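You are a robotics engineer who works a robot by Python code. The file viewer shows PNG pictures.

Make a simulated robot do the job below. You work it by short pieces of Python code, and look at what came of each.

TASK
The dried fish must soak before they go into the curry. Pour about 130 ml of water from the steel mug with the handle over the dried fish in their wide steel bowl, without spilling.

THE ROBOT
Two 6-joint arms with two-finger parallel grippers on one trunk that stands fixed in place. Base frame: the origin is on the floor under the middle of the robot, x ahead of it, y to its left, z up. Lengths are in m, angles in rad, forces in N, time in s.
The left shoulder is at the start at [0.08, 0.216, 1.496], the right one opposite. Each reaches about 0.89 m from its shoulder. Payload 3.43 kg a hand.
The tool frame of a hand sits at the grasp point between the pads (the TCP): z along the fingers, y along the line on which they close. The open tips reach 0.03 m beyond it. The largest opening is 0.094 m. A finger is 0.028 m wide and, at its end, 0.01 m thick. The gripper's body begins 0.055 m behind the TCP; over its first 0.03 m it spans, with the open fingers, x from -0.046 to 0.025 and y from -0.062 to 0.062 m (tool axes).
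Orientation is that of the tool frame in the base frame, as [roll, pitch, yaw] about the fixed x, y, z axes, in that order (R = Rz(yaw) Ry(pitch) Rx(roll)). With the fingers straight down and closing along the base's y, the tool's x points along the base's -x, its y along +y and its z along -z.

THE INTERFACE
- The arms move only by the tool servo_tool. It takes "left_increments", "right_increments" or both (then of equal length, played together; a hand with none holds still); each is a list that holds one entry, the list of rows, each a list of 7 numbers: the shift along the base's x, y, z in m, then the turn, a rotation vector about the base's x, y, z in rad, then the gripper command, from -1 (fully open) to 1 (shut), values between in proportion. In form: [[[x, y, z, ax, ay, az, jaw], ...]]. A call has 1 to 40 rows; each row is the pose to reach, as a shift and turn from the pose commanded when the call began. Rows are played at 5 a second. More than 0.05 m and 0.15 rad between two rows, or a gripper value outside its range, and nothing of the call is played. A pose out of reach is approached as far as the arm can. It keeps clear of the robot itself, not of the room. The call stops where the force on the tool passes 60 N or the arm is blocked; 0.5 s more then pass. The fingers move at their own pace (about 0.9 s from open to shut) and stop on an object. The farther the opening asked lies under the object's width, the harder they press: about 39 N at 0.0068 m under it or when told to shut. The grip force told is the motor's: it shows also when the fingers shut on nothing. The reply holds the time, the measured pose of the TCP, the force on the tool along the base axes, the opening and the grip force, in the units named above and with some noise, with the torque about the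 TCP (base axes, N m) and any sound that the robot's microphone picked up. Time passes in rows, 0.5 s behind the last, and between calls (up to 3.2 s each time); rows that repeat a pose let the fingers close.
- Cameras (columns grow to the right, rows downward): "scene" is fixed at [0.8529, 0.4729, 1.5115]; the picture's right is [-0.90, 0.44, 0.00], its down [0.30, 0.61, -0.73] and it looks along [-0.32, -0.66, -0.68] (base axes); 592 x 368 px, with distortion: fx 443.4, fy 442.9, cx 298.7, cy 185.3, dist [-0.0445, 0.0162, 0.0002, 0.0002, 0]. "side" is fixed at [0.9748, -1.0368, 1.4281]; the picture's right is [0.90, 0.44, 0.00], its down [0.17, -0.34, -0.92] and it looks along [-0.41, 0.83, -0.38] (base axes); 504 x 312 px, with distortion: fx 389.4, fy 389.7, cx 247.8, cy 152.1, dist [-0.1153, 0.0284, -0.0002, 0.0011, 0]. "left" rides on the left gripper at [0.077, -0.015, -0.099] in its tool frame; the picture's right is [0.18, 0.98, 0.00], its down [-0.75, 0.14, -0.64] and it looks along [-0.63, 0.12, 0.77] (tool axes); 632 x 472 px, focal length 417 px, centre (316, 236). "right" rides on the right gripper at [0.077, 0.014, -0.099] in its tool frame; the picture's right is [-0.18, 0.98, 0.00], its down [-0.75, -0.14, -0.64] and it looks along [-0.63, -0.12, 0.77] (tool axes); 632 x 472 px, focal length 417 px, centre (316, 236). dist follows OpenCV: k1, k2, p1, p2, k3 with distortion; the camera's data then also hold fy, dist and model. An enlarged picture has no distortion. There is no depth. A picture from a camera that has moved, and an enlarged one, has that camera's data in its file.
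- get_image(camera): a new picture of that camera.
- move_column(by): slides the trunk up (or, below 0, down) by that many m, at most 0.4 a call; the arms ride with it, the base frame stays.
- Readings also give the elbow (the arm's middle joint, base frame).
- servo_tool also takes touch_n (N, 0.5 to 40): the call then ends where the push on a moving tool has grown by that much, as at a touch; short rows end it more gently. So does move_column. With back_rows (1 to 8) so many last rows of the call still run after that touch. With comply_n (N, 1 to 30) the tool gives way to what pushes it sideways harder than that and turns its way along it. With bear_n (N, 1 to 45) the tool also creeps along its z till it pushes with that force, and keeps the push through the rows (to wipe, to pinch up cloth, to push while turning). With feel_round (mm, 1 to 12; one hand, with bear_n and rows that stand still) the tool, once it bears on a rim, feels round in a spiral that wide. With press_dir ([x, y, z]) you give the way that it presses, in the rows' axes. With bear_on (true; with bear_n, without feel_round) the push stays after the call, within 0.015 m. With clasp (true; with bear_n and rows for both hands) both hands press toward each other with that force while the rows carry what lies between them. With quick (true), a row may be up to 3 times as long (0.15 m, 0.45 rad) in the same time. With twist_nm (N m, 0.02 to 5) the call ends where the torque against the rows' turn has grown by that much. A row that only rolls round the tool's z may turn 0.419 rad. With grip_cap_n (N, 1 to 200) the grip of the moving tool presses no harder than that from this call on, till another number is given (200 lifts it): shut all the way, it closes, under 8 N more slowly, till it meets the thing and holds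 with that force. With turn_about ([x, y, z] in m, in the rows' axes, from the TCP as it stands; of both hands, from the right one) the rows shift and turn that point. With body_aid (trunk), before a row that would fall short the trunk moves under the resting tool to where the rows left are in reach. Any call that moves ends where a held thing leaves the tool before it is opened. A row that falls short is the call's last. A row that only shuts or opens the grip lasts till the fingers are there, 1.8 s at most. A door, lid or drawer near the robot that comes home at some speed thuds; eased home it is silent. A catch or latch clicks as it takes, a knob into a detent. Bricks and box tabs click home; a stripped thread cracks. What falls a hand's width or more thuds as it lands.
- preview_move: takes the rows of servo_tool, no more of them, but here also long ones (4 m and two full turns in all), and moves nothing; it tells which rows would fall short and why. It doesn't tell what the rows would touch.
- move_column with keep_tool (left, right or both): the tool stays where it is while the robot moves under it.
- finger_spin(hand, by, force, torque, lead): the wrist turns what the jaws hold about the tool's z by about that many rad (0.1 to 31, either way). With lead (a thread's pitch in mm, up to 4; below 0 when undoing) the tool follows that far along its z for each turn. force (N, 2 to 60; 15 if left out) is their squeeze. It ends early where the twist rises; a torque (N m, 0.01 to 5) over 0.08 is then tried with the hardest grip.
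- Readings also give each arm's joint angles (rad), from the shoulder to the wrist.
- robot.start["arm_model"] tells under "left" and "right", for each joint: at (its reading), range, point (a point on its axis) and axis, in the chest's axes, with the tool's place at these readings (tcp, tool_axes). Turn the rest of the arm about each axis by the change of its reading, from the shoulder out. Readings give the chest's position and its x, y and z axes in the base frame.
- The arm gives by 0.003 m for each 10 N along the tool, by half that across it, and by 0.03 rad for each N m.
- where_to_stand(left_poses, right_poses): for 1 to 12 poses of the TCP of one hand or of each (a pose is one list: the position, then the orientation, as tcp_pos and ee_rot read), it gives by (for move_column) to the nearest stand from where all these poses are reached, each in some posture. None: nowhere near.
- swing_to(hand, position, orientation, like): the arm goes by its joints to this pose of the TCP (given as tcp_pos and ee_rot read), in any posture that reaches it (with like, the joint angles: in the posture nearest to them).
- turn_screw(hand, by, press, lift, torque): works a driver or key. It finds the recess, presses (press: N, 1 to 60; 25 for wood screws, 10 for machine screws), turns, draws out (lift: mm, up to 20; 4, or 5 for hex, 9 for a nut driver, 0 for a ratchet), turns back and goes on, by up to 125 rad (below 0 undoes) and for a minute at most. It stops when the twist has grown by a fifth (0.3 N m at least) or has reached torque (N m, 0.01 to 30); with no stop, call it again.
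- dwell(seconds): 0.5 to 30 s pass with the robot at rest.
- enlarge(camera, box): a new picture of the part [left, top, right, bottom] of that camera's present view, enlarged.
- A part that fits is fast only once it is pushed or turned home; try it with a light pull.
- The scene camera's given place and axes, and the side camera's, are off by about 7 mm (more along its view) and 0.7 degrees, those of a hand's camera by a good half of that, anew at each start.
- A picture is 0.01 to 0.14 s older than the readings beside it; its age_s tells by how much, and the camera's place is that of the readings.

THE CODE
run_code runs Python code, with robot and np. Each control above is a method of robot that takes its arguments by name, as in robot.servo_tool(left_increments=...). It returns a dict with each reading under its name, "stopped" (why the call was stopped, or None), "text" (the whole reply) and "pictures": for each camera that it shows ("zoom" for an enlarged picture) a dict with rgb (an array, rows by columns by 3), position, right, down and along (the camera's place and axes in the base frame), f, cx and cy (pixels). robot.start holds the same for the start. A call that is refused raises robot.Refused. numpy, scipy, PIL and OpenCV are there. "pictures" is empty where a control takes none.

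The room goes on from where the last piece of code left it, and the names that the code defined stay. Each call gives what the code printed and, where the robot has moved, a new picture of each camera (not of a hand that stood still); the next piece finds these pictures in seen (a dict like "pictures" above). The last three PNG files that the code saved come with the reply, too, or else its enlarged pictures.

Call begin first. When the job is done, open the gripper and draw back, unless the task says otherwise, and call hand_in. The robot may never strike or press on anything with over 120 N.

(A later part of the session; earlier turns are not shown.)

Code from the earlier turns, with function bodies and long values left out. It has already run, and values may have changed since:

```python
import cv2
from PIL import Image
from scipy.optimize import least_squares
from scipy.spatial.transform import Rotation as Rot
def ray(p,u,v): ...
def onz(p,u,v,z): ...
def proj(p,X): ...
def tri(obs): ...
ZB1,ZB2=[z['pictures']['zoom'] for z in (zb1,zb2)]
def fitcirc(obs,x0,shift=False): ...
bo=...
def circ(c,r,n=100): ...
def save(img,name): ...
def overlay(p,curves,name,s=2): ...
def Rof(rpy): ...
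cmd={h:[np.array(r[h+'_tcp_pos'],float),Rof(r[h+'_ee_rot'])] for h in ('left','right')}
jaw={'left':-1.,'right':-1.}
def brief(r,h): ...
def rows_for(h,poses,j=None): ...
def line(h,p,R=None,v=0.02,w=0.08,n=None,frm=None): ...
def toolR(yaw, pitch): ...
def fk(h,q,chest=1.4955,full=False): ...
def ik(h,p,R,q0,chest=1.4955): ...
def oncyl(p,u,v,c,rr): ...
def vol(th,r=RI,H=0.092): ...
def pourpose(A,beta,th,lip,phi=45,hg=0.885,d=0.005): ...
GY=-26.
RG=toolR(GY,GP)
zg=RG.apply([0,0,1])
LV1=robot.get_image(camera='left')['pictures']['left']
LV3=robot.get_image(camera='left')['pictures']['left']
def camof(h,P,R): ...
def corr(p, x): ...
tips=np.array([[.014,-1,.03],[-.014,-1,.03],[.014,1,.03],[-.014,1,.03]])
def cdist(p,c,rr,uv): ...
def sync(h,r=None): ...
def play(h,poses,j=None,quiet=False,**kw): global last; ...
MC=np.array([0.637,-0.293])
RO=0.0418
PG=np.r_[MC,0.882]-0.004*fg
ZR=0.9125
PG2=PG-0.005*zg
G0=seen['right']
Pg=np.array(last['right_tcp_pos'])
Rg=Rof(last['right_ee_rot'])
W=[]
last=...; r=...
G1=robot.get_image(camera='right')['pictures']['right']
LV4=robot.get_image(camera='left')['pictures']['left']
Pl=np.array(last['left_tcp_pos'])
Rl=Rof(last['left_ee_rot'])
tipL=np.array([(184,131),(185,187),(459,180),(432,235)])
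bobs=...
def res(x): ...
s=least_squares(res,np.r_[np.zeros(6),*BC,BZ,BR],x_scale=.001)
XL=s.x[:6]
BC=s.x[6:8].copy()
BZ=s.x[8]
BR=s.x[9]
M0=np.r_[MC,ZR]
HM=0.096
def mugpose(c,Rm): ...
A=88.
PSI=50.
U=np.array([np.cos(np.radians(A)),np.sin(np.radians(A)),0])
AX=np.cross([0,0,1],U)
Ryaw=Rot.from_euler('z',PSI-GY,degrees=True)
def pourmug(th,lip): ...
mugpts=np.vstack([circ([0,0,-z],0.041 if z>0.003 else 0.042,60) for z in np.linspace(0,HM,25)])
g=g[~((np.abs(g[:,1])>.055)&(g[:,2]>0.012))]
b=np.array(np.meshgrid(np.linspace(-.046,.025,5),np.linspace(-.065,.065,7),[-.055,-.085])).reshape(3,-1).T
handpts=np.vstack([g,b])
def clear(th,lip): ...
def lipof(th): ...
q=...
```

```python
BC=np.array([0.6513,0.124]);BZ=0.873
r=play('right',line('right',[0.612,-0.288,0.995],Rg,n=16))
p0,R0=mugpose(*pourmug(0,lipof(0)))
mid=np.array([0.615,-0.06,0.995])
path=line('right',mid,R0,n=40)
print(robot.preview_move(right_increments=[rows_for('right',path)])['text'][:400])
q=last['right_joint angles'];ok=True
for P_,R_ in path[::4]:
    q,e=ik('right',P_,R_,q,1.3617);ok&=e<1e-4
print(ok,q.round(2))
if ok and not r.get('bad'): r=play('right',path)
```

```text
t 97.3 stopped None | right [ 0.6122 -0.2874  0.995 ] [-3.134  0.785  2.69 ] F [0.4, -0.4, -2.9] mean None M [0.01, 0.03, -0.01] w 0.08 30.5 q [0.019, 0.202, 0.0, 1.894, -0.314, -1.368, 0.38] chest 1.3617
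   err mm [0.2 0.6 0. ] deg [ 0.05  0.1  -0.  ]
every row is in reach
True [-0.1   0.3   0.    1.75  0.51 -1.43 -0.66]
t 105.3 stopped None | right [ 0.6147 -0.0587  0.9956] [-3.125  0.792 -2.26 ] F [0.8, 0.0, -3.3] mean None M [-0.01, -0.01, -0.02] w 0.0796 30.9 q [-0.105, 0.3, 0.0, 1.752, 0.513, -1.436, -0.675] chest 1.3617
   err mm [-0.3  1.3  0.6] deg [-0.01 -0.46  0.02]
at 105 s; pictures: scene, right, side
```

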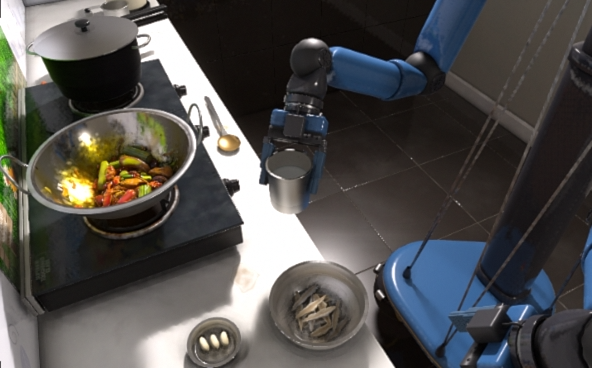

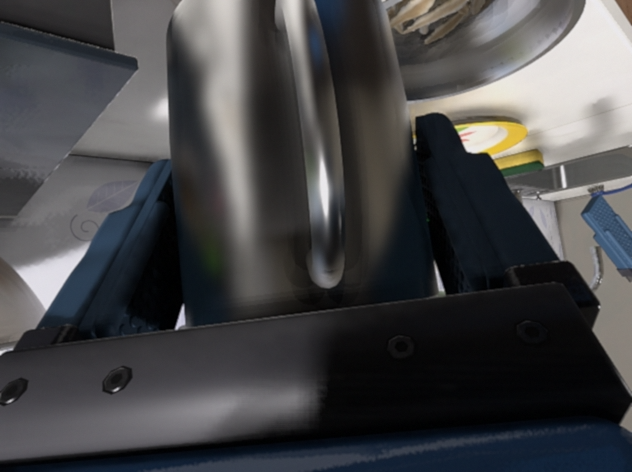

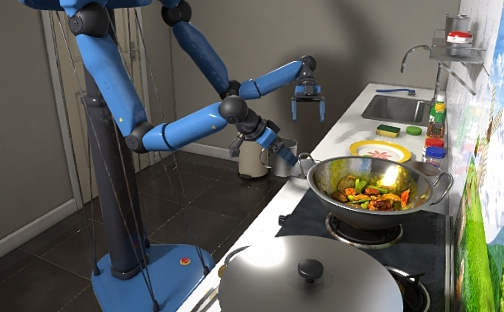

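```python
r=play('right',line('right',p0,R0,n=20))
TH=0.
def tilt(th,n,**kw):
    global TH
    s=(1-np.cos(np.pi*np.arange(1,n+1)/n))/2
    poses=[mugpose(*pourmug(t,lipof(t))) for t in TH+(th-TH)*s]
    r=play('right',poses,**kw);TH=th;return r
r=tilt(33,30)
robot.dwell(seconds=1.5)
r=robot.dwell(seconds=20);last=r;brief(r,'right');W.append(r['right_mean force'][2])
def mugnow():
    P=np.array(last['right_tcp_pos']);R=Rof(last['right_ee_rot']);Rm=R*Rg.inv();return P-Rm.apply(Pg-M0),Rm
def look(tag=''):
    c,Rm=mugnow();print('tilt',np.degrees(np.arccos(Rm.apply([0,0,1])[2])).round(2))
    zl=robot.enlarge(camera='left',box=[160,40,420,330])['pictures']['zoom']
    zs=robot.enlarge(camera='scene',box=[240,190,400,360])['pictures']['zoom']
    return zl,zs
zl,zs=look()
c,Rm=mugnow();lp=lipof(TH)
overlay(corr(zl,XL),[c+Rm.apply(circ([0,0,0],RO)),c+Rm.apply(circ([0,0,-HM],0.041)),circ([*BC,BZ],BR),np.linspace(lp,[lp[0],lp[1],0.83],20)],'a.png')
im=Image.open('a.png').rotate(180);im.save('a.png')
save(cv2.resize(zs['rgb'],None,fx=2,fy=2,interpolation=cv2.INTER_CUBIC),'b.png')
```

```text
t 109.5 stopped None | right [0.6441 0.0262 0.9708] [-3.126  0.791 -2.26 ] F [-0.6, -0.1, -2.6] mean None M [-0.03, 0.0, -0.03] w 0.0796 31.2 q [-0.274, 0.4, 0.0, 1.518, 0.426, -1.248, -0.595] chest 1.3617
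   err mm [-0.1  0.1  0.8] deg [-0.03 -0.39  0.06]
t 115.9 stopped None | right [0.645  0.0512 0.9758] [-2.773  0.299 -2.071] F [-0.7, -0.2, -2.8] mean None M [0.03, -0.03, 0.0] w 0.0796 30.4 q [-0.492, 0.569, 0.0, 1.381, -0.152, -1.503, -0.548] chest 1.3616
   err mm [-0.   0.7  0.4] deg [ 0.11 -0.31  0.21]
t 137.6 stopped None | right [0.6448 0.0513 0.9759] [-2.773  0.299 -2.071] F [0.3, -0.9, -3.1] mean [-0.01, 0.03, -3.33] M [0.0, -0.01, 0.04] w 0.08 31.2 q [-0.492, 0.569, 0.0, 1.381, -0.152, -1.503, -0.548] chest 1.3617
tilt 32.88
at 138 s; pictures: scene, right, side, a.png, b.png
```

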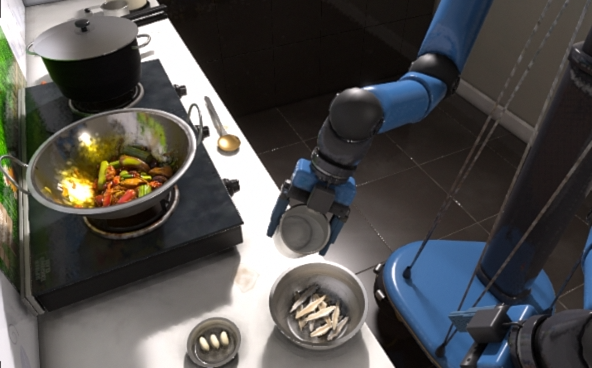

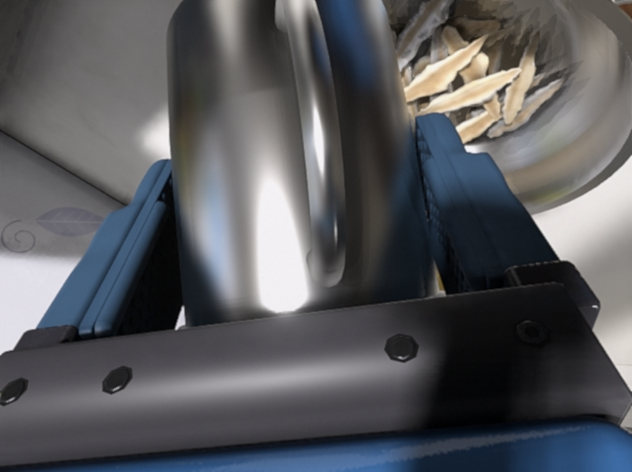

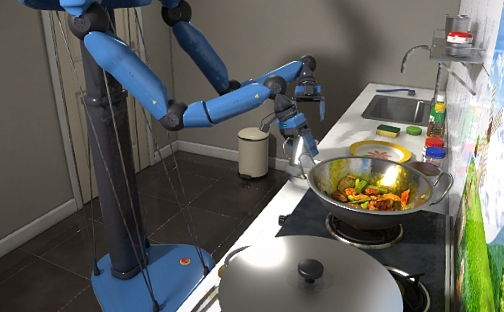

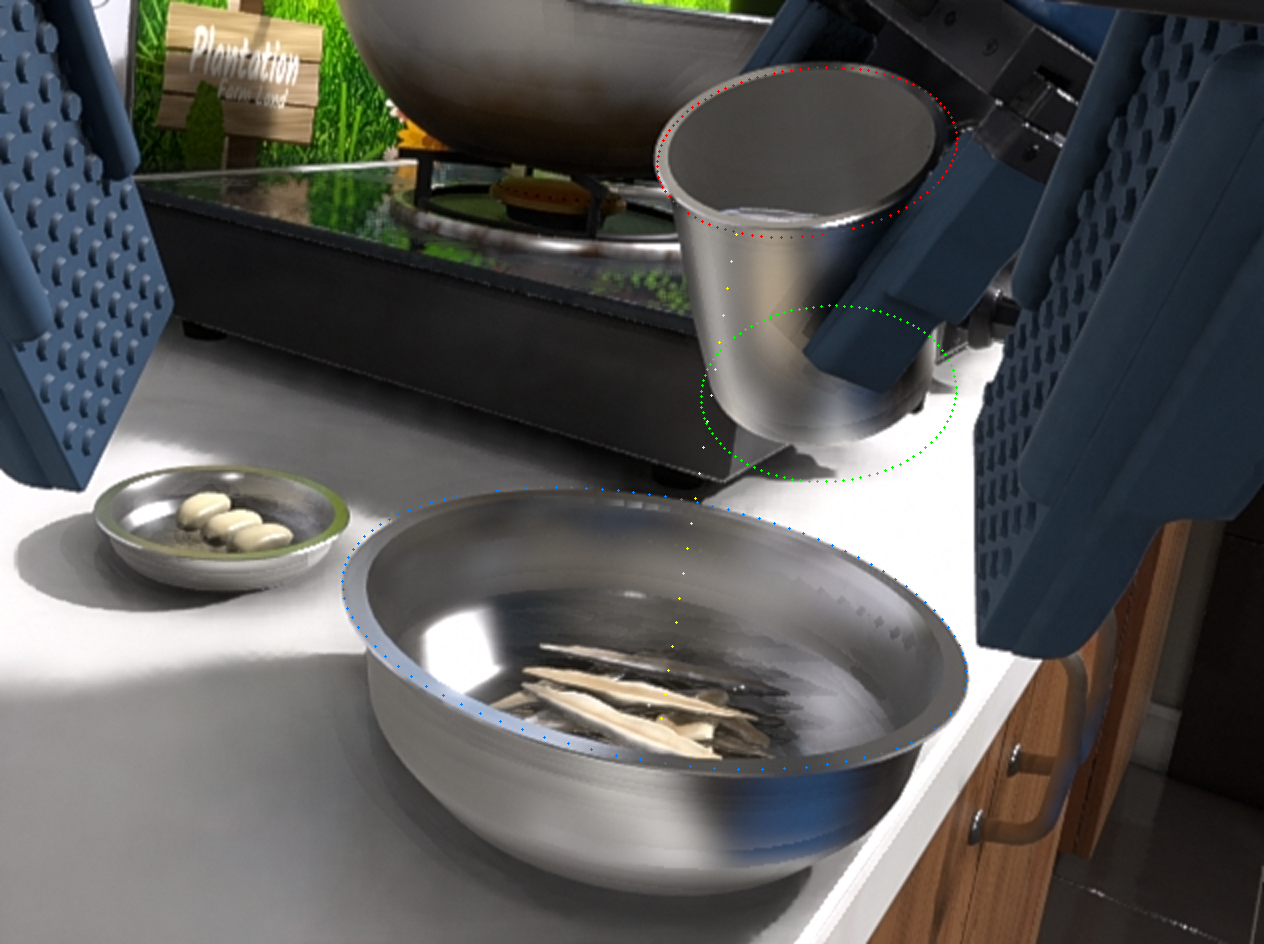

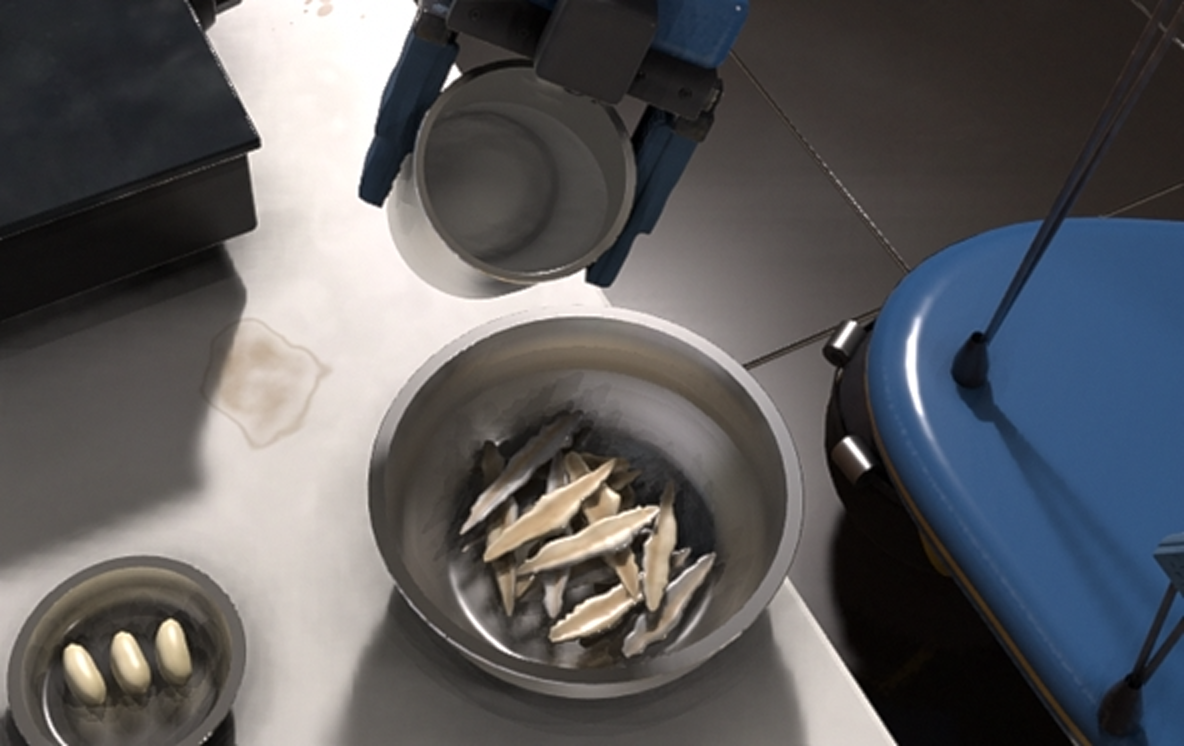

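```python
def lipof(th):
    off=np.interp(th,[0,25,40,65],[-0.05,-0.025,-0.013,-0.010])
    hz=np.interp(th,[0,20,30,40,45,50,55,60,65,70],[.125,.112,.101,.086,.078,.071,.064,.057,.05,.044])
    return np.r_[BC+off*U[:2],BZ+hz]
print([np.round(clear(t,lipof(t)),3).tolist() for t in (40,50,60,65)])
r=tilt(38,8)
r1=tilt(53,14)
pa=r1['pictures'];print(pa.keys())
zl,zs=look()
r=tilt(42,8)
robot.dwell(seconds=2)
r=robot.dwell(seconds=20);last=r;brief(r,'right')
W0=np.mean(W);print('poured ml',(r['right_mean force'][2]-W0)/9.81*1000)
zl2,zs2=look()
save(np.hstack([zl['rgb'][::-1,::-1],zl2['rgb'][::-1,::-1]]),'a.png')
save(np.hstack([zs['rgb'],zs2['rgb']]),'b.png')
if 'right' in pa: save(pa['right']['rgb'],'c.png')
```

```text
[[0.013, 0.046], [0.01, 0.039], [0.014, 0.031], [0.015, 0.027]]
t 139.2 stopped None | right [0.645  0.0555 0.9694] [-2.738  0.224 -2.063] F [0.2, 0.4, -4.3] mean None M [0.03, 0.04, -0.01] w 0.08 30.6 q [-0.52, 0.597, 0.0, 1.318, -0.227, -1.515, -0.546] chest 1.3617
   err mm [-0.2  1.  -0.1] deg [ 0.41 -0.13  0.16]
t 142.6 stopped None | right [0.6448 0.0627 0.9604] [-2.624 -0.018 -2.049] F [0.1, -0.1, -2.5] mean None M [0.07, 0.0, -0.01] w 0.0798 30.6 q [-0.602, 0.689, 0.0, 1.105, -0.461, -1.548, -0.541] chest 1.3617
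   err mm [-0.6  1.3 -0.9] deg [0.11 0.11 0.29]
dict_keys([])
tilt 52.89
t 145.3 stopped None | right [0.6444 0.0573 0.9677] [-2.708  0.158 -2.056] F [0.5, -0.5, -2.2] mean None M [0.04, 0.0, 0.03] w 0.0798 30.7 q [-0.543, 0.621, 0.0, 1.267, -0.291, -1.527, -0.548] chest 1.3617
   err mm [-0.9  0.3  0.5] deg [0.27 0.03 0.24]
t 167.5 stopped None | right [0.6445 0.0573 0.9678] [-2.704  0.156 -2.056] F [0.4, 0.1, -2.9] mean [-0.04, 0.01, -2.92] M [0.04, -0.03, 0.02] w 0.0798 30.9 q [-0.543, 0.621, 0.0, 1.267, -0.293, -1.527, -0.548] chest 1.3617
poured ml 42.13387699626234
tilt 41.93
at 168 s; pictures: scene, right, side, a.png, b.png
```

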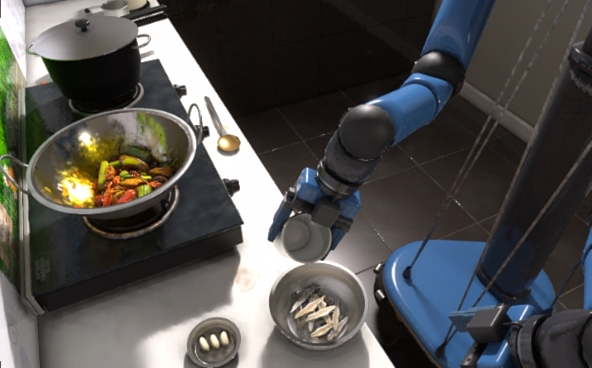

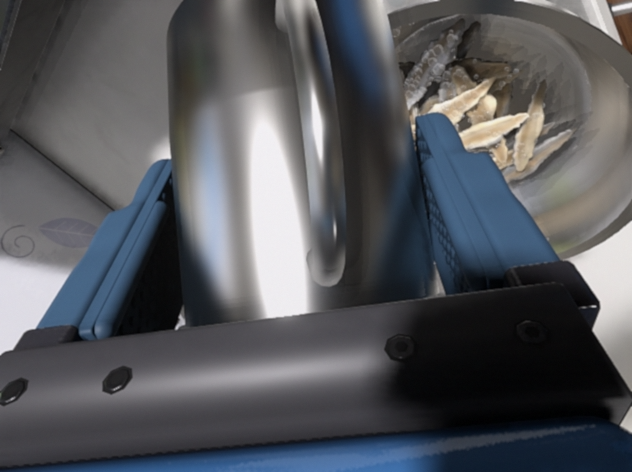

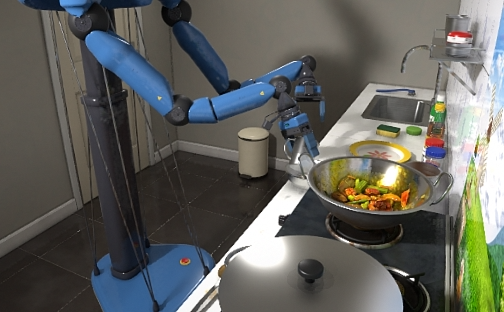

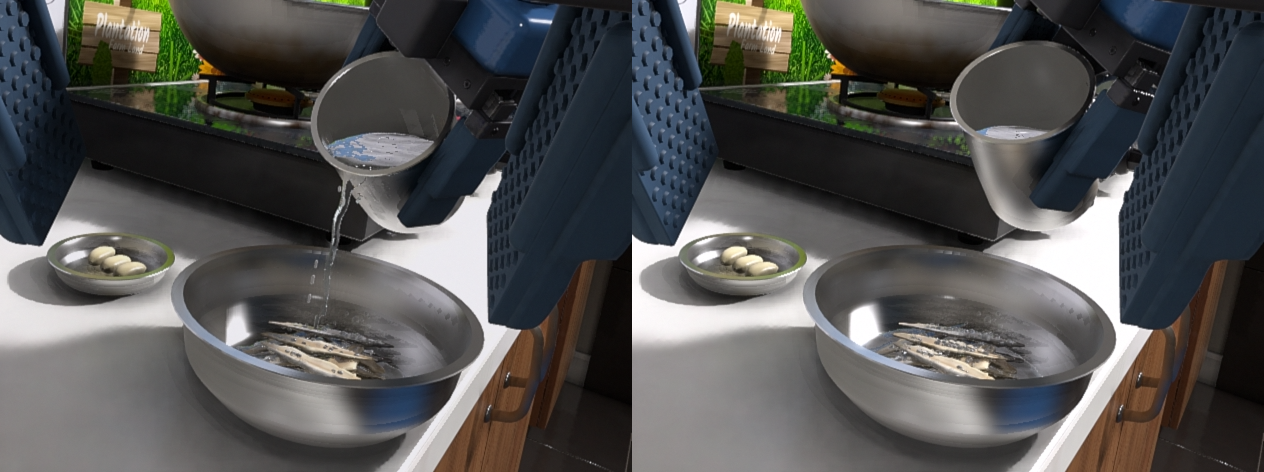

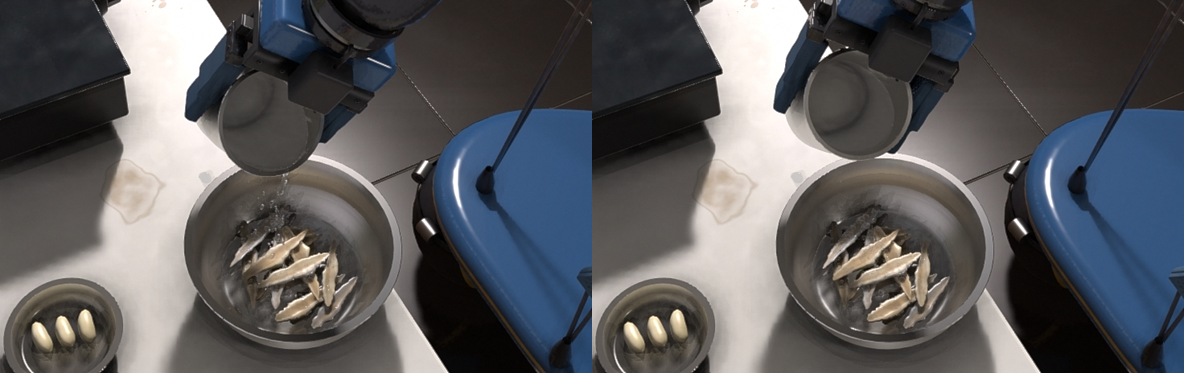

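```python
zz=robot.enlarge(camera='scene',box=[255,255,315,300])['pictures']['zoom']
X=onz(zs2,205,178,0.817);print('spot',X,'size',np.linalg.norm(onz(zs2,198,178,0.817)-onz(zs2,213,178,0.817)))
P_=np.array([onz(ZB1,u,v,BZ) for u,v in bo[0][1]]);s=least_squares(lambda x:np.hypot(P_[:,0]-x[0],P_[:,1]-x[1])-x[2],[.63,.1,.08]);print('bowl in scene cam',s.x)
print('spot rel bowl',X[:2]-s.x[:2])
save(cv2.resize(zl['rgb'][::-1,::-1][30:400,180:520],None,fx=3,fy=3,interpolation=cv2.INTER_CUBIC),'a.png')
save(cv2.resize(zs['rgb'][60:300,160:400],None,fx=4,fy=4,interpolation=cv2.INTER_CUBIC),'b.png')
save(zz['rgb'],'c.png')
```

```text
spot [0.6673696  0.00605128 0.817     ] size 0.013076565461611171
bowl in scene cam [0.64584134 0.12434075 0.08206843]
spot rel bowl [ 0.02152826 -0.11828947]
at 168 s; pictures: a.png, b.png, c.png
```

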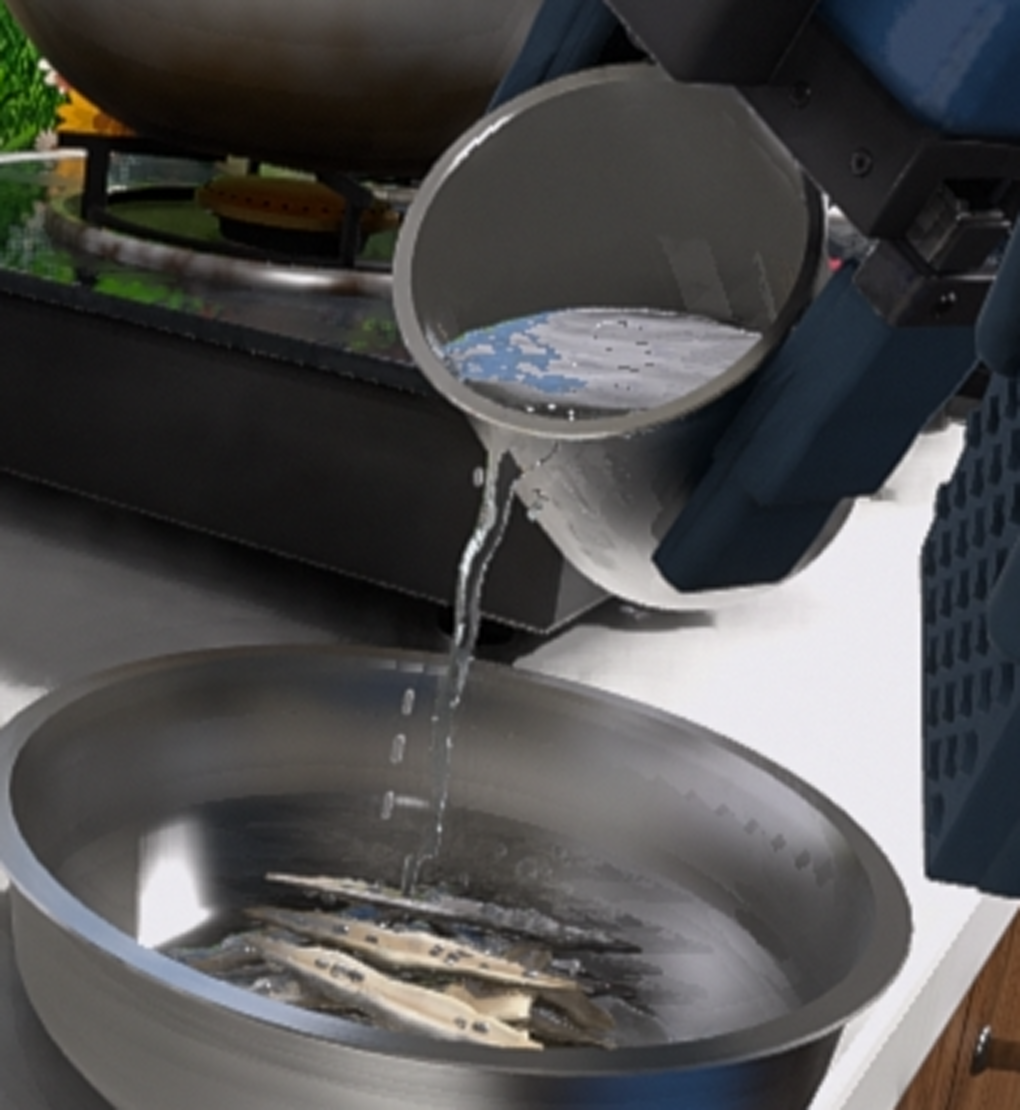

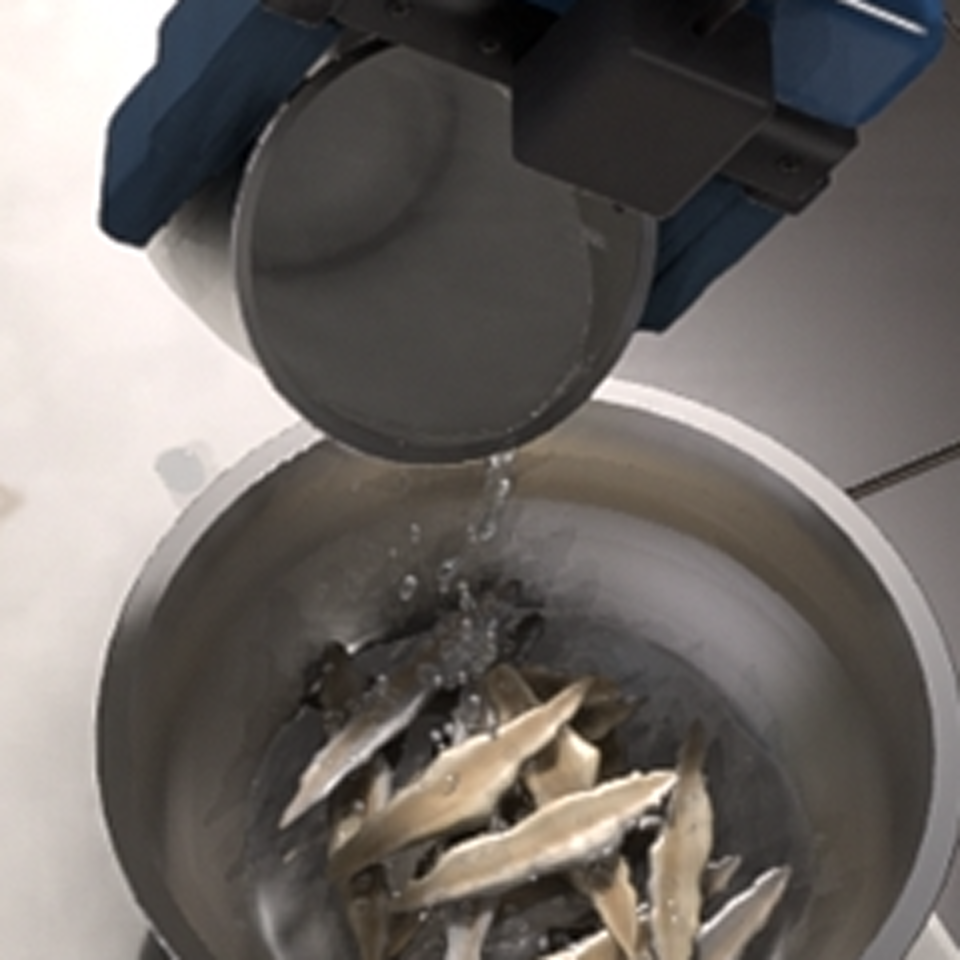

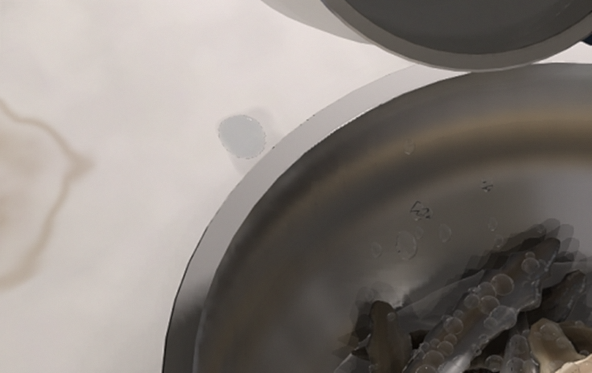

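```python
zsd=robot.enlarge(camera='side',box=[255,135,335,205])['pictures']['zoom']
def lipof(th):
    off=np.interp(th,[0,25,40,50,65],[-0.012,0.008,0.022,0.026,0.030])
    hz=np.interp(th,[0,20,30,40,45,50,55,60,65,70],[.125,.112,.101,.086,.078,.071,.063,.056,.05,.044])
    return np.r_[BC+off*U[:2],BZ+hz]
q=last['right_joint angles']
for th in (0,20,42,50,55,60,65,70):
    p,R=mugpose(*pourmug(th,lipof(th)));q,e=ik('right',p,R,q,1.3617)
    print(th,np.round(clear(th,lipof(th)),3),q.round(2),round(e,4))
r=play('right',line('right',*mugpose(*pourmug(42,lipof(42))),n=16))
print(robot.preview_move(right_increments=[rows_for('right',[mugpose(*pourmug(t,lipof(t))) for t in (45,50,55,60,65,68)])])['text'][:300])
r=robot.dwell(seconds=20);last=r;brief(r,'right');print('poured ml',(r['right_mean force'][2]-W0)/9.81*1000)
zl,zs=look()
save(zsd['rgb'],'a.png');save(zl['rgb'][::-1,::-1],'b.png');save(zs['rgb'],'c.png')
```

```text
0 [0.029 0.066] [-0.34  0.44  0.    1.45  0.39 -1.2  -0.54] 0.0
20 [0.022 0.059] [-0.46  0.54  0.    1.39  0.04 -1.39 -0.49] 0.0
42 [0.012 0.044] [-0.6   0.69  0.    1.13 -0.31 -1.49 -0.48] 0.0
50 [0.01  0.039] [-0.64  0.76  0.    0.99 -0.43 -1.5  -0.47] 0.0
55 [0.009 0.034] [-0.66  0.81  0.    0.87 -0.5  -1.49 -0.45] 0.0
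60 [0.009 0.03 ] [-0.69  0.87  0.    0.73 -0.58 -1.48 -0.42] 0.0
65 [0.01  0.027] [-0.71  0.96  0.    0.51 -0.65 -1.45 -0.36] 0.0
70 [0.012 0.024] [-0.73  1.09  0.    0.22 -0.72 -1.36 -0.27] 0.0049
t 171.1 stopped None | right [0.6458 0.0935 0.9665] [-2.707  0.157 -2.056] F [-0.3, -0.1, -3.8] mean None M [0.06, -0.01, -0.01] w 0.0798 31.1 q [-0.597, 0.689, 0.0, 1.143, -0.312, -1.489, -0.483] chest 1.3617
   err mm [-0.7  1.  -0.7] deg [0.2  0.01 0.23]
every row is in reach
t 191.5 stopped None | right [0.646  0.0935 0.9666] [-2.705  0.158 -2.057] F [-0.3, 0.4, -3.0] mean [-0.03, 0.03, -2.96] M [0.03, 0.03, 0.0] w 0.0798 30.4 q [-0.597, 0.689, 0.0, 1.143, -0.312, -1.489, -0.483] chest 1.3617
poured ml 38.056405028882104
tilt 41.8
at 191 s; pictures: scene, right, side, a.png, b.png, c.png
```

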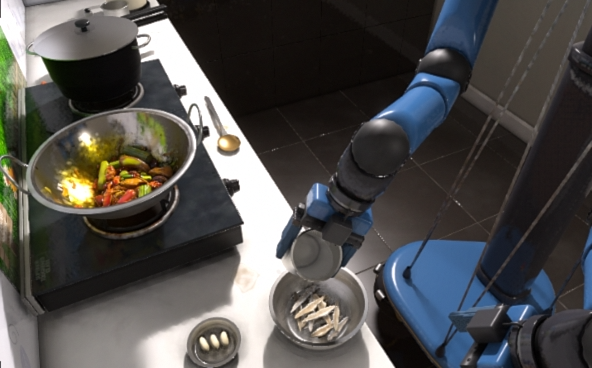

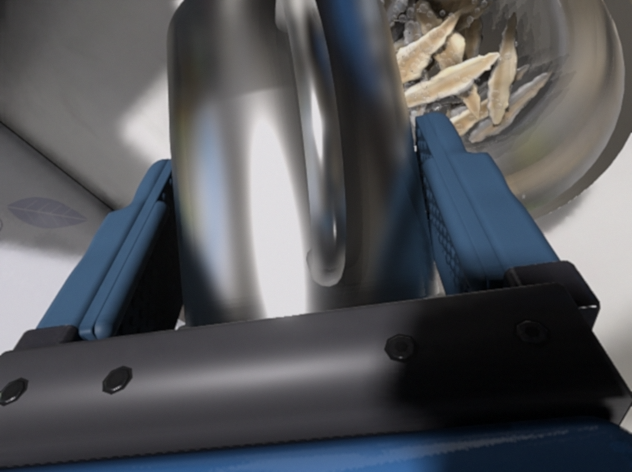

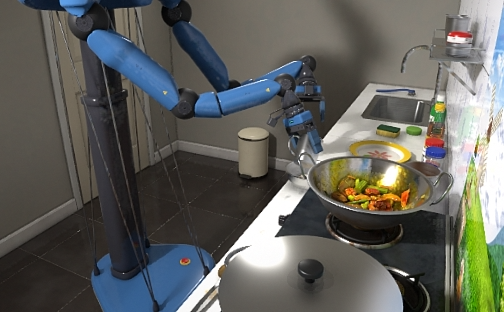

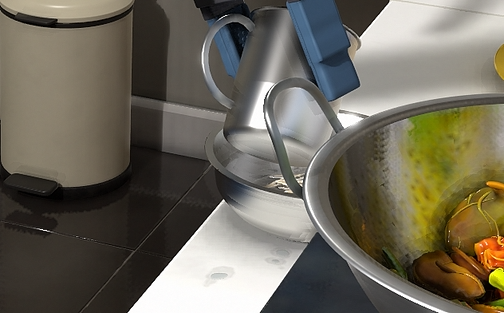

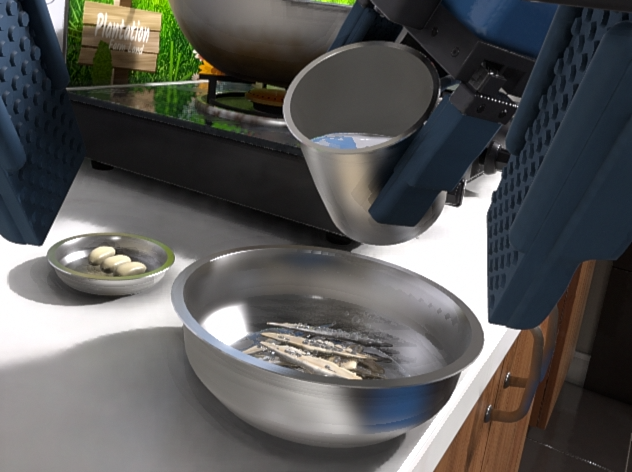

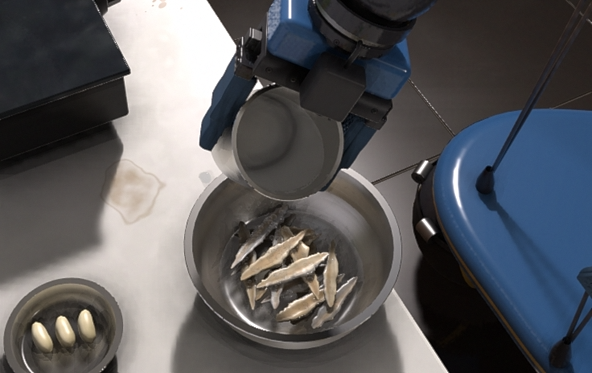

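```python
print('side spots',onz(zsd,220,275,0.817),onz(zsd,212,250,0.817))
print([(t,round(vol(t,0.038,0.093))) for t in (42.6,48,50,52,58,60,61,62,63)])
r=tilt(46,5)
r=tilt(63.5,18)
zl,zs=look()
r=tilt(52,8)
robot.dwell(seconds=2)
Wn=[]
for i in range(2):
    r=robot.dwell(seconds=20);last=r;brief(r,'right');Wn.append(r['right_mean force'][2])
print('poured ml',(np.mean(Wn)-W0)/9.81*1000)
zl2,zs2=look()
zsd2=robot.enlarge(camera='side',box=[255,135,335,205])['pictures']['zoom']
save(np.hstack([zl['rgb'][::-1,::-1],zl2['rgb'][::-1,::-1]]),'a.png')
save(np.hstack([zs['rgb'],zs2['rgb']]),'b.png')
save(np.hstack([zsd['rgb'],zsd2['rgb']]),'c.png')
```

```text
side spots [0.60714534 0.01457036 0.817     ] [0.58825802 0.04807436 0.817     ]
[(42.6, 263), (48, 230), (50, 216), (52, 201), (58, 156), (60, 141), (61, 134), (62, 127), (63, 120)]
t 192.7 stopped None | right [0.646  0.0964 0.9649] [-2.675  0.093 -2.051] F [1.0, -0.8, -2.7] mean None M [0.06, -0.02, 0.01] w 0.0798 30.6 q [-0.62, 0.721, 0.0, 1.073, -0.375, -1.494, -0.476] chest 1.3617
   err mm [-0.6  1.4  0.2] deg [ 0.1  -0.02  0.29]
t 197.0 stopped None | right [0.6471 0.1068 0.9555] [-2.54  -0.181 -2.057] F [0.7, 0.4, -2.2] mean None M [0.06, 0.06, -0.02] w 0.0798 30.3 q [-0.702, 0.918, 0.0, 0.62, -0.623, -1.47, -0.396] chest 1.3617
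   err mm [ 0.1 -0.4  0.2] deg [ 0.11 -0.12  0.31]
tilt 63.38
t 199.5 stopped None | right [0.6467 0.1001 0.9626] [-2.63  -0.005 -2.05 ] F [0.2, 0.6, -1.3] mean None M [0.06, 0.0, 0.0] w 0.0797 30.3 q [-0.648, 0.771, 0.0, 0.958, -0.461, -1.504, -0.468] chest 1.3617
   err mm [-0.   1.1  1.2] deg [-0.07  0.1   0.23]
t 221.9 stopped None | right [0.6468 0.1002 0.9626] [-2.63  -0.005 -2.05 ] F [-1.4, -0.9, -1.7] mean [0.02, 0.03, -2.24] M [0.02, -0.01, -0.01] w 0.0797 30.7 q [-0.648, 0.773, 0.0, 0.958, -0.461, -1.503, -0.468] chest 1.3617
t 241.9 stopped None | right [0.6468 0.1002 0.9626] [-2.63  -0.005 -2.05 ] F [0.0, 0.6, -2.6] mean [-0.01, 0.11, -2.29] M [0.06, 0.01, 0.01] w 0.0797 30.4 q [-0.648, 0.773, 0.0, 0.958, -0.461, -1.503, -0.468] chest 1.3617
poured ml 108.90248046211349
tilt 52.07
at 242 s; pictures: scene, right, side, a.png, b.png, c.png
```

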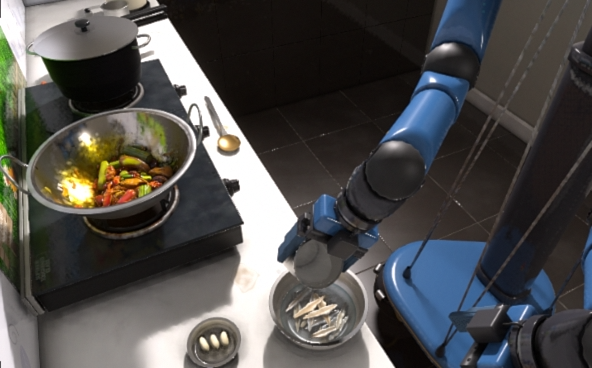

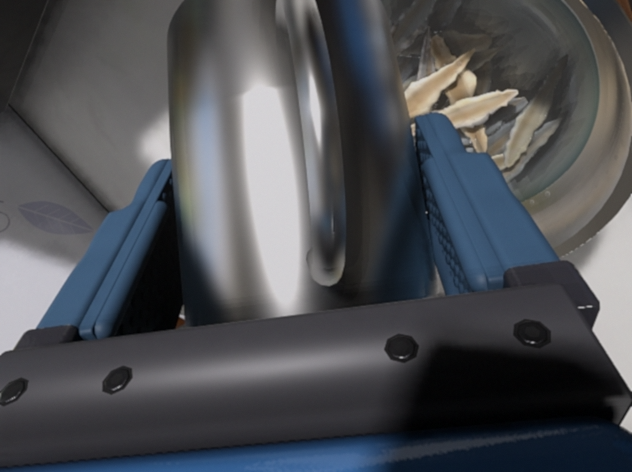

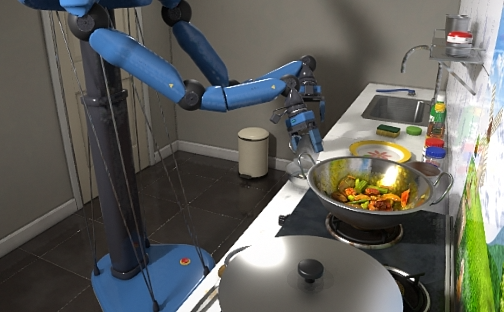

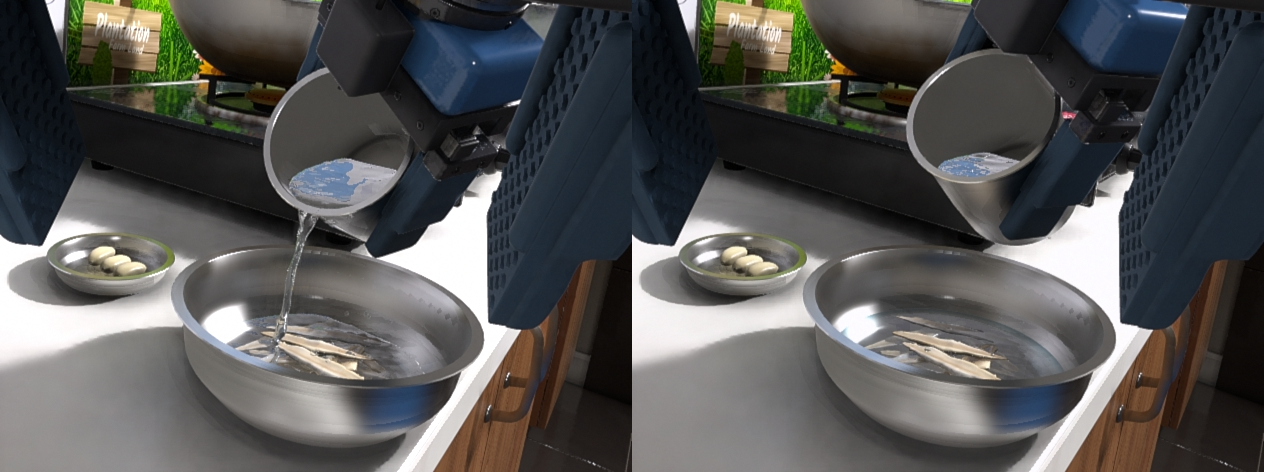

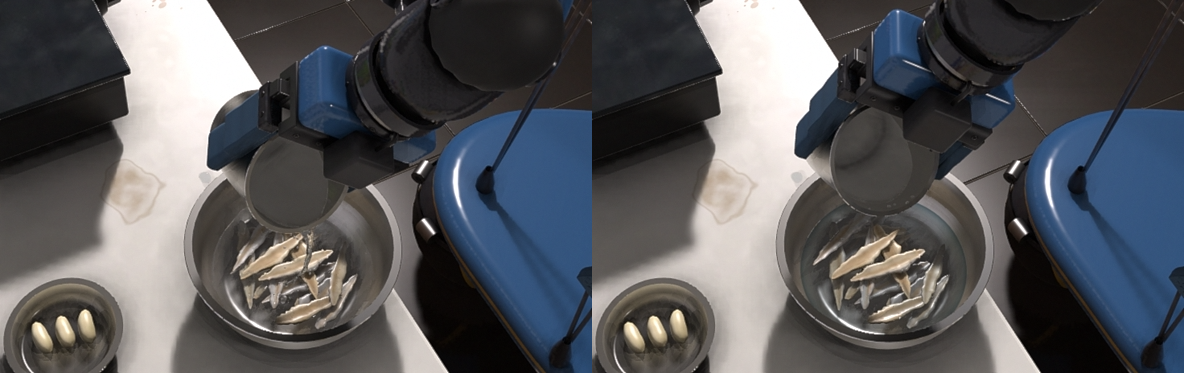

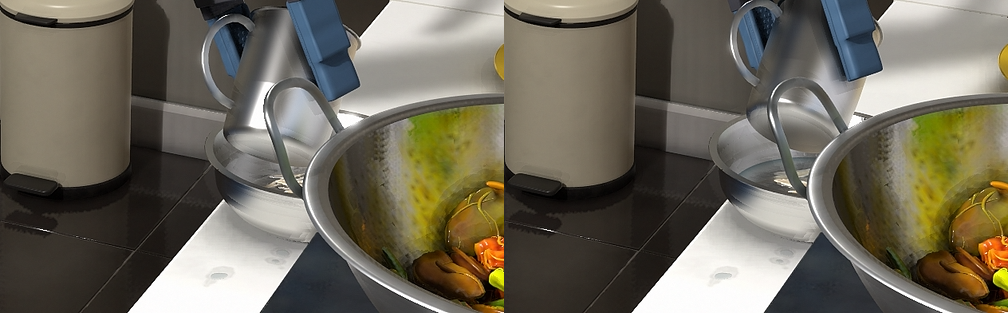

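```python
r=tilt(57,6)
r=tilt(66.8,10)
zl,zs=look()
r=tilt(54,8)
robot.dwell(seconds=2)
Wn=[]
for i in range(3):
    r=robot.dwell(seconds=20);last=r;brief(r,'right');Wn.append(r['right_mean force'][2])
print('poured ml',(np.mean(Wn)-W0)/9.81*1000)
zl2,zs2=look()
zsd3=robot.enlarge(camera='side',box=[255,135,335,205])['pictures']['zoom']
save(np.hstack([zl['rgb'][::-1,::-1],zl2['rgb'][::-1,::-1]]),'a.png')
save(np.hstack([zs['rgb'],zs2['rgb']]),'b.png')
save(np.hstack([zsd2['rgb'],zsd3['rgb']]),'c.png')
```

```text
t 243.3 stopped None | right [0.6462 0.1041 0.9595] [-2.591 -0.08  -2.049] F [0.3, -0.7, -1.5] mean None M [0.03, -0.03, 0.01] w 0.0797 30.0 q [-0.674, 0.822, 0.0, 0.838, -0.532, -1.496, -0.445] chest 1.3617
   err mm [-0.7  1.8  1.2] deg [ 0.08 -0.05  0.38]
t 245.6 stopped None | right [0.6461 0.1106 0.9541] [-2.517 -0.233 -2.061] F [0.4, -0.7, -1.6] mean None M [0.05, 0.0, 0.01] w 0.0797 29.9 q [-0.716, 0.988, 0.0, 0.459, -0.667, -1.44, -0.351] chest 1.3617
   err mm [-1.   1.1  0.1] deg [0.17 0.04 0.35]
tilt 66.63
t 248.1 stopped None | right [0.6473 0.1012 0.9597] [-2.613 -0.036 -2.051] F [1.1, -0.6, -1.7] mean None M [0.02, 0.03, 0.0] w 0.0797 30.0 q [-0.658, 0.791, 0.0, 0.911, -0.492, -1.501, -0.461] chest 1.3616
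   err mm [ 0.5  0.9 -0.3] deg [-0.1  -0.01  0.19]
t 270.3 stopped None | right [0.6473 0.1015 0.9598] [-2.611 -0.035 -2.046] F [0.3, -0.4, -2.3] mean [0.04, -0.01, -2.08] M [0.05, 0.01, -0.02] w 0.0797 30.2 q [-0.658, 0.791, 0.0, 0.911, -0.494, -1.499, -0.461] chest 1.3617
t 290.3 stopped None | right [0.6473 0.1015 0.9598] [-2.611 -0.035 -2.046] F [-0.1, 0.1, -1.5] mean [0.06, -0.03, -2.08] M [0.0, 0.05, -0.01] w 0.0797 30.2 q [-0.658, 0.791, 0.0, 0.911, -0.494, -1.499, -0.461] chest 1.3617
t 310.3 stopped None | right [0.6473 0.1015 0.9598] [-2.611 -0.035 -2.046] F [-0.7, -0.4, -1.8] mean [0.06, 0.01, -2.08] M [0.06, 0.01, 0.0] w 0.0797 30.1 q [-0.658, 0.791, 0.0, 0.911, -0.494, -1.499, -0.461] chest 1.3617
poured ml 127.76078831124701
tilt 54.09
at 310 s; pictures: scene, side, a.png, b.png, c.png
```

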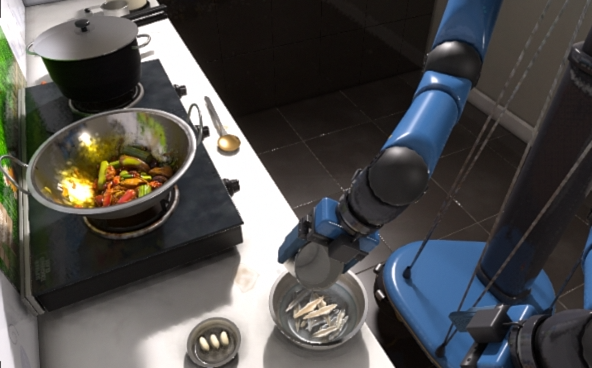

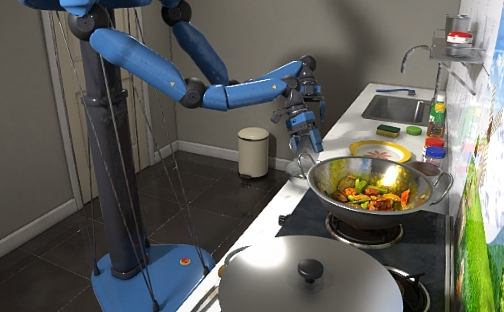

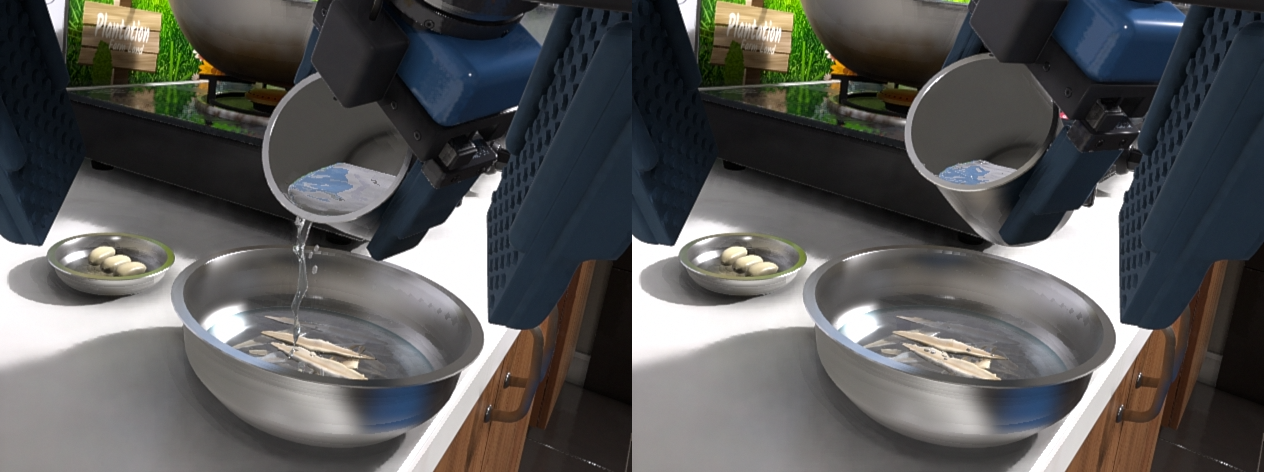

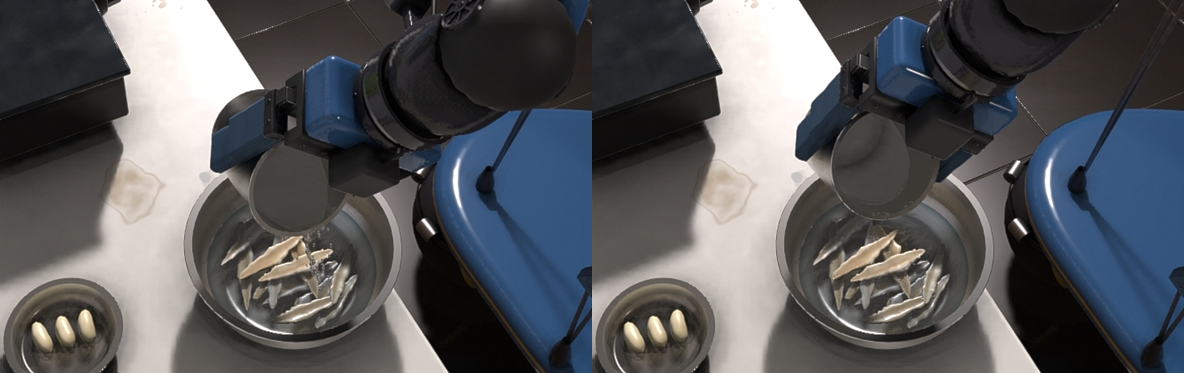

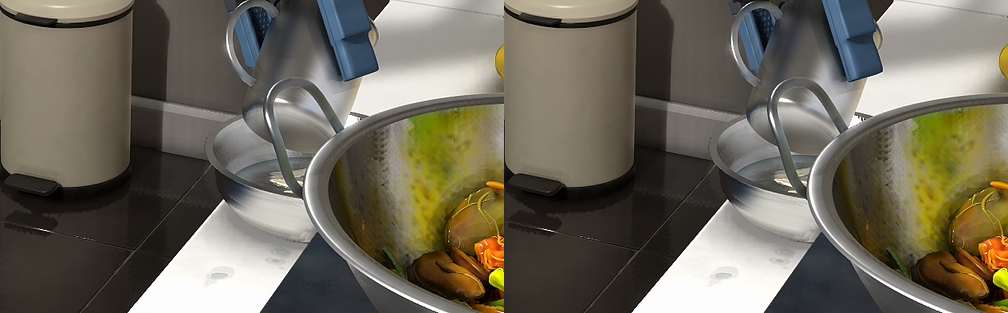

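```python
r=tilt(25,16)
robot.dwell(seconds=2)
r=tilt(0,16)
robot.dwell(seconds=3)
zl2,zs2=look()
if not r.get('bad'): r=play('right',line('right',mid,R0,n=24))
if not r.get('bad'): r=play('right',line('right',[0.612,-0.288,0.995],Rg,n=40))
if not r.get('bad'): r=play('right',line('right',Pg+[-0.002,0,0.025],Rg,n=18))
r=robot.dwell(seconds=25);last=r;brief(r,'right');print('poured ml',(r['right_mean force'][2]-W0)/9.81*1000)
G2=robot.get_image(camera='right')['pictures']['right']
save(np.hstack([G1['rgb'],G2['rgb']]),'a.png')
zz=robot.enlarge(camera='scene',box=[240,235,400,360])['pictures']['zoom'];save(zz['rgb'],'b.png')
```

```text
t 313.7 stopped None | right [0.6453 0.077  0.9751] [-2.846  0.417 -2.095] F [0.5, 0.3, -1.8] mean None M [0.02, 0.01, -0.05] w 0.0797 30.3 q [-0.492, 0.569, 0.0, 1.368, -0.045, -1.435, -0.496] chest 1.3617
   err mm [-0.7  0.2  0.7] deg [-0.08  0.04  0.28]
t 319.3 stopped None | right [0.6457 0.0642 0.9698] [-3.131  0.793 -2.262] F [0.2, -0.3, -1.7] mean None M [0.01, 0.04, -0.03] w 0.0797 30.3 q [-0.346, 0.438, 0.0, 1.457, 0.387, -1.199, -0.538] chest 1.3616
   err mm [ 0.2  0.1 -0.2] deg [ 0.19 -0.31  0.15]
tilt 0.36
t 327.5 stopped None | right [ 0.6151 -0.0601  0.9938] [-3.131  0.793 -2.262] F [0.4, -0.2, -2.4] mean None M [-0.02, 0.02, -0.01] w 0.0797 30.4 q [-0.103, 0.3, 0.0, 1.751, 0.518, -1.435, -0.675] chest 1.3617
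   err mm [ 0.1 -0.1 -1.2] deg [ 0.19 -0.31  0.15]
t 336.0 stopped None | right [ 0.6126 -0.2882  0.9952] [-3.129  0.785  2.691] F [0.2, 0.0, -1.6] mean None M [0.03, -0.02, 0.0] w 0.0797 30.2 q [0.017, 0.202, 0.0, 1.895, -0.319, -1.374, 0.382] chest 1.3617
   err mm [ 0.6 -0.2  0.2] deg [-0.13  0.19 -0.15]
t 340.0 stopped None | right [ 0.6273 -0.2898  0.9099] [-3.127  0.786  2.692] F [1.3, -0.1, -1.7] mean None M [0.01, -0.01, -0.03] w 0.0797 30.0 q [0.021, 0.178, 0.0, 1.646, -0.347, -1.114, 0.471] chest 1.3617
   err mm [-0.8  0.9  0.4] deg [-0.23  0.17 -0.17]
t 365.0 stopped None | right [ 0.6273 -0.2898  0.9099] [-3.127  0.786  2.692] F [0.2, 0.0, -1.9] mean [0.03, -0.01, -2.08] M [0.01, 0.04, 0.0] w 0.0797 30.2 q [0.021, 0.178, 0.0, 1.646, -0.347, -1.114, 0.471] chest 1.3617
poured ml 127.76078831124701
at 365 s; pictures: scene, right, side, a.png, b.png
```

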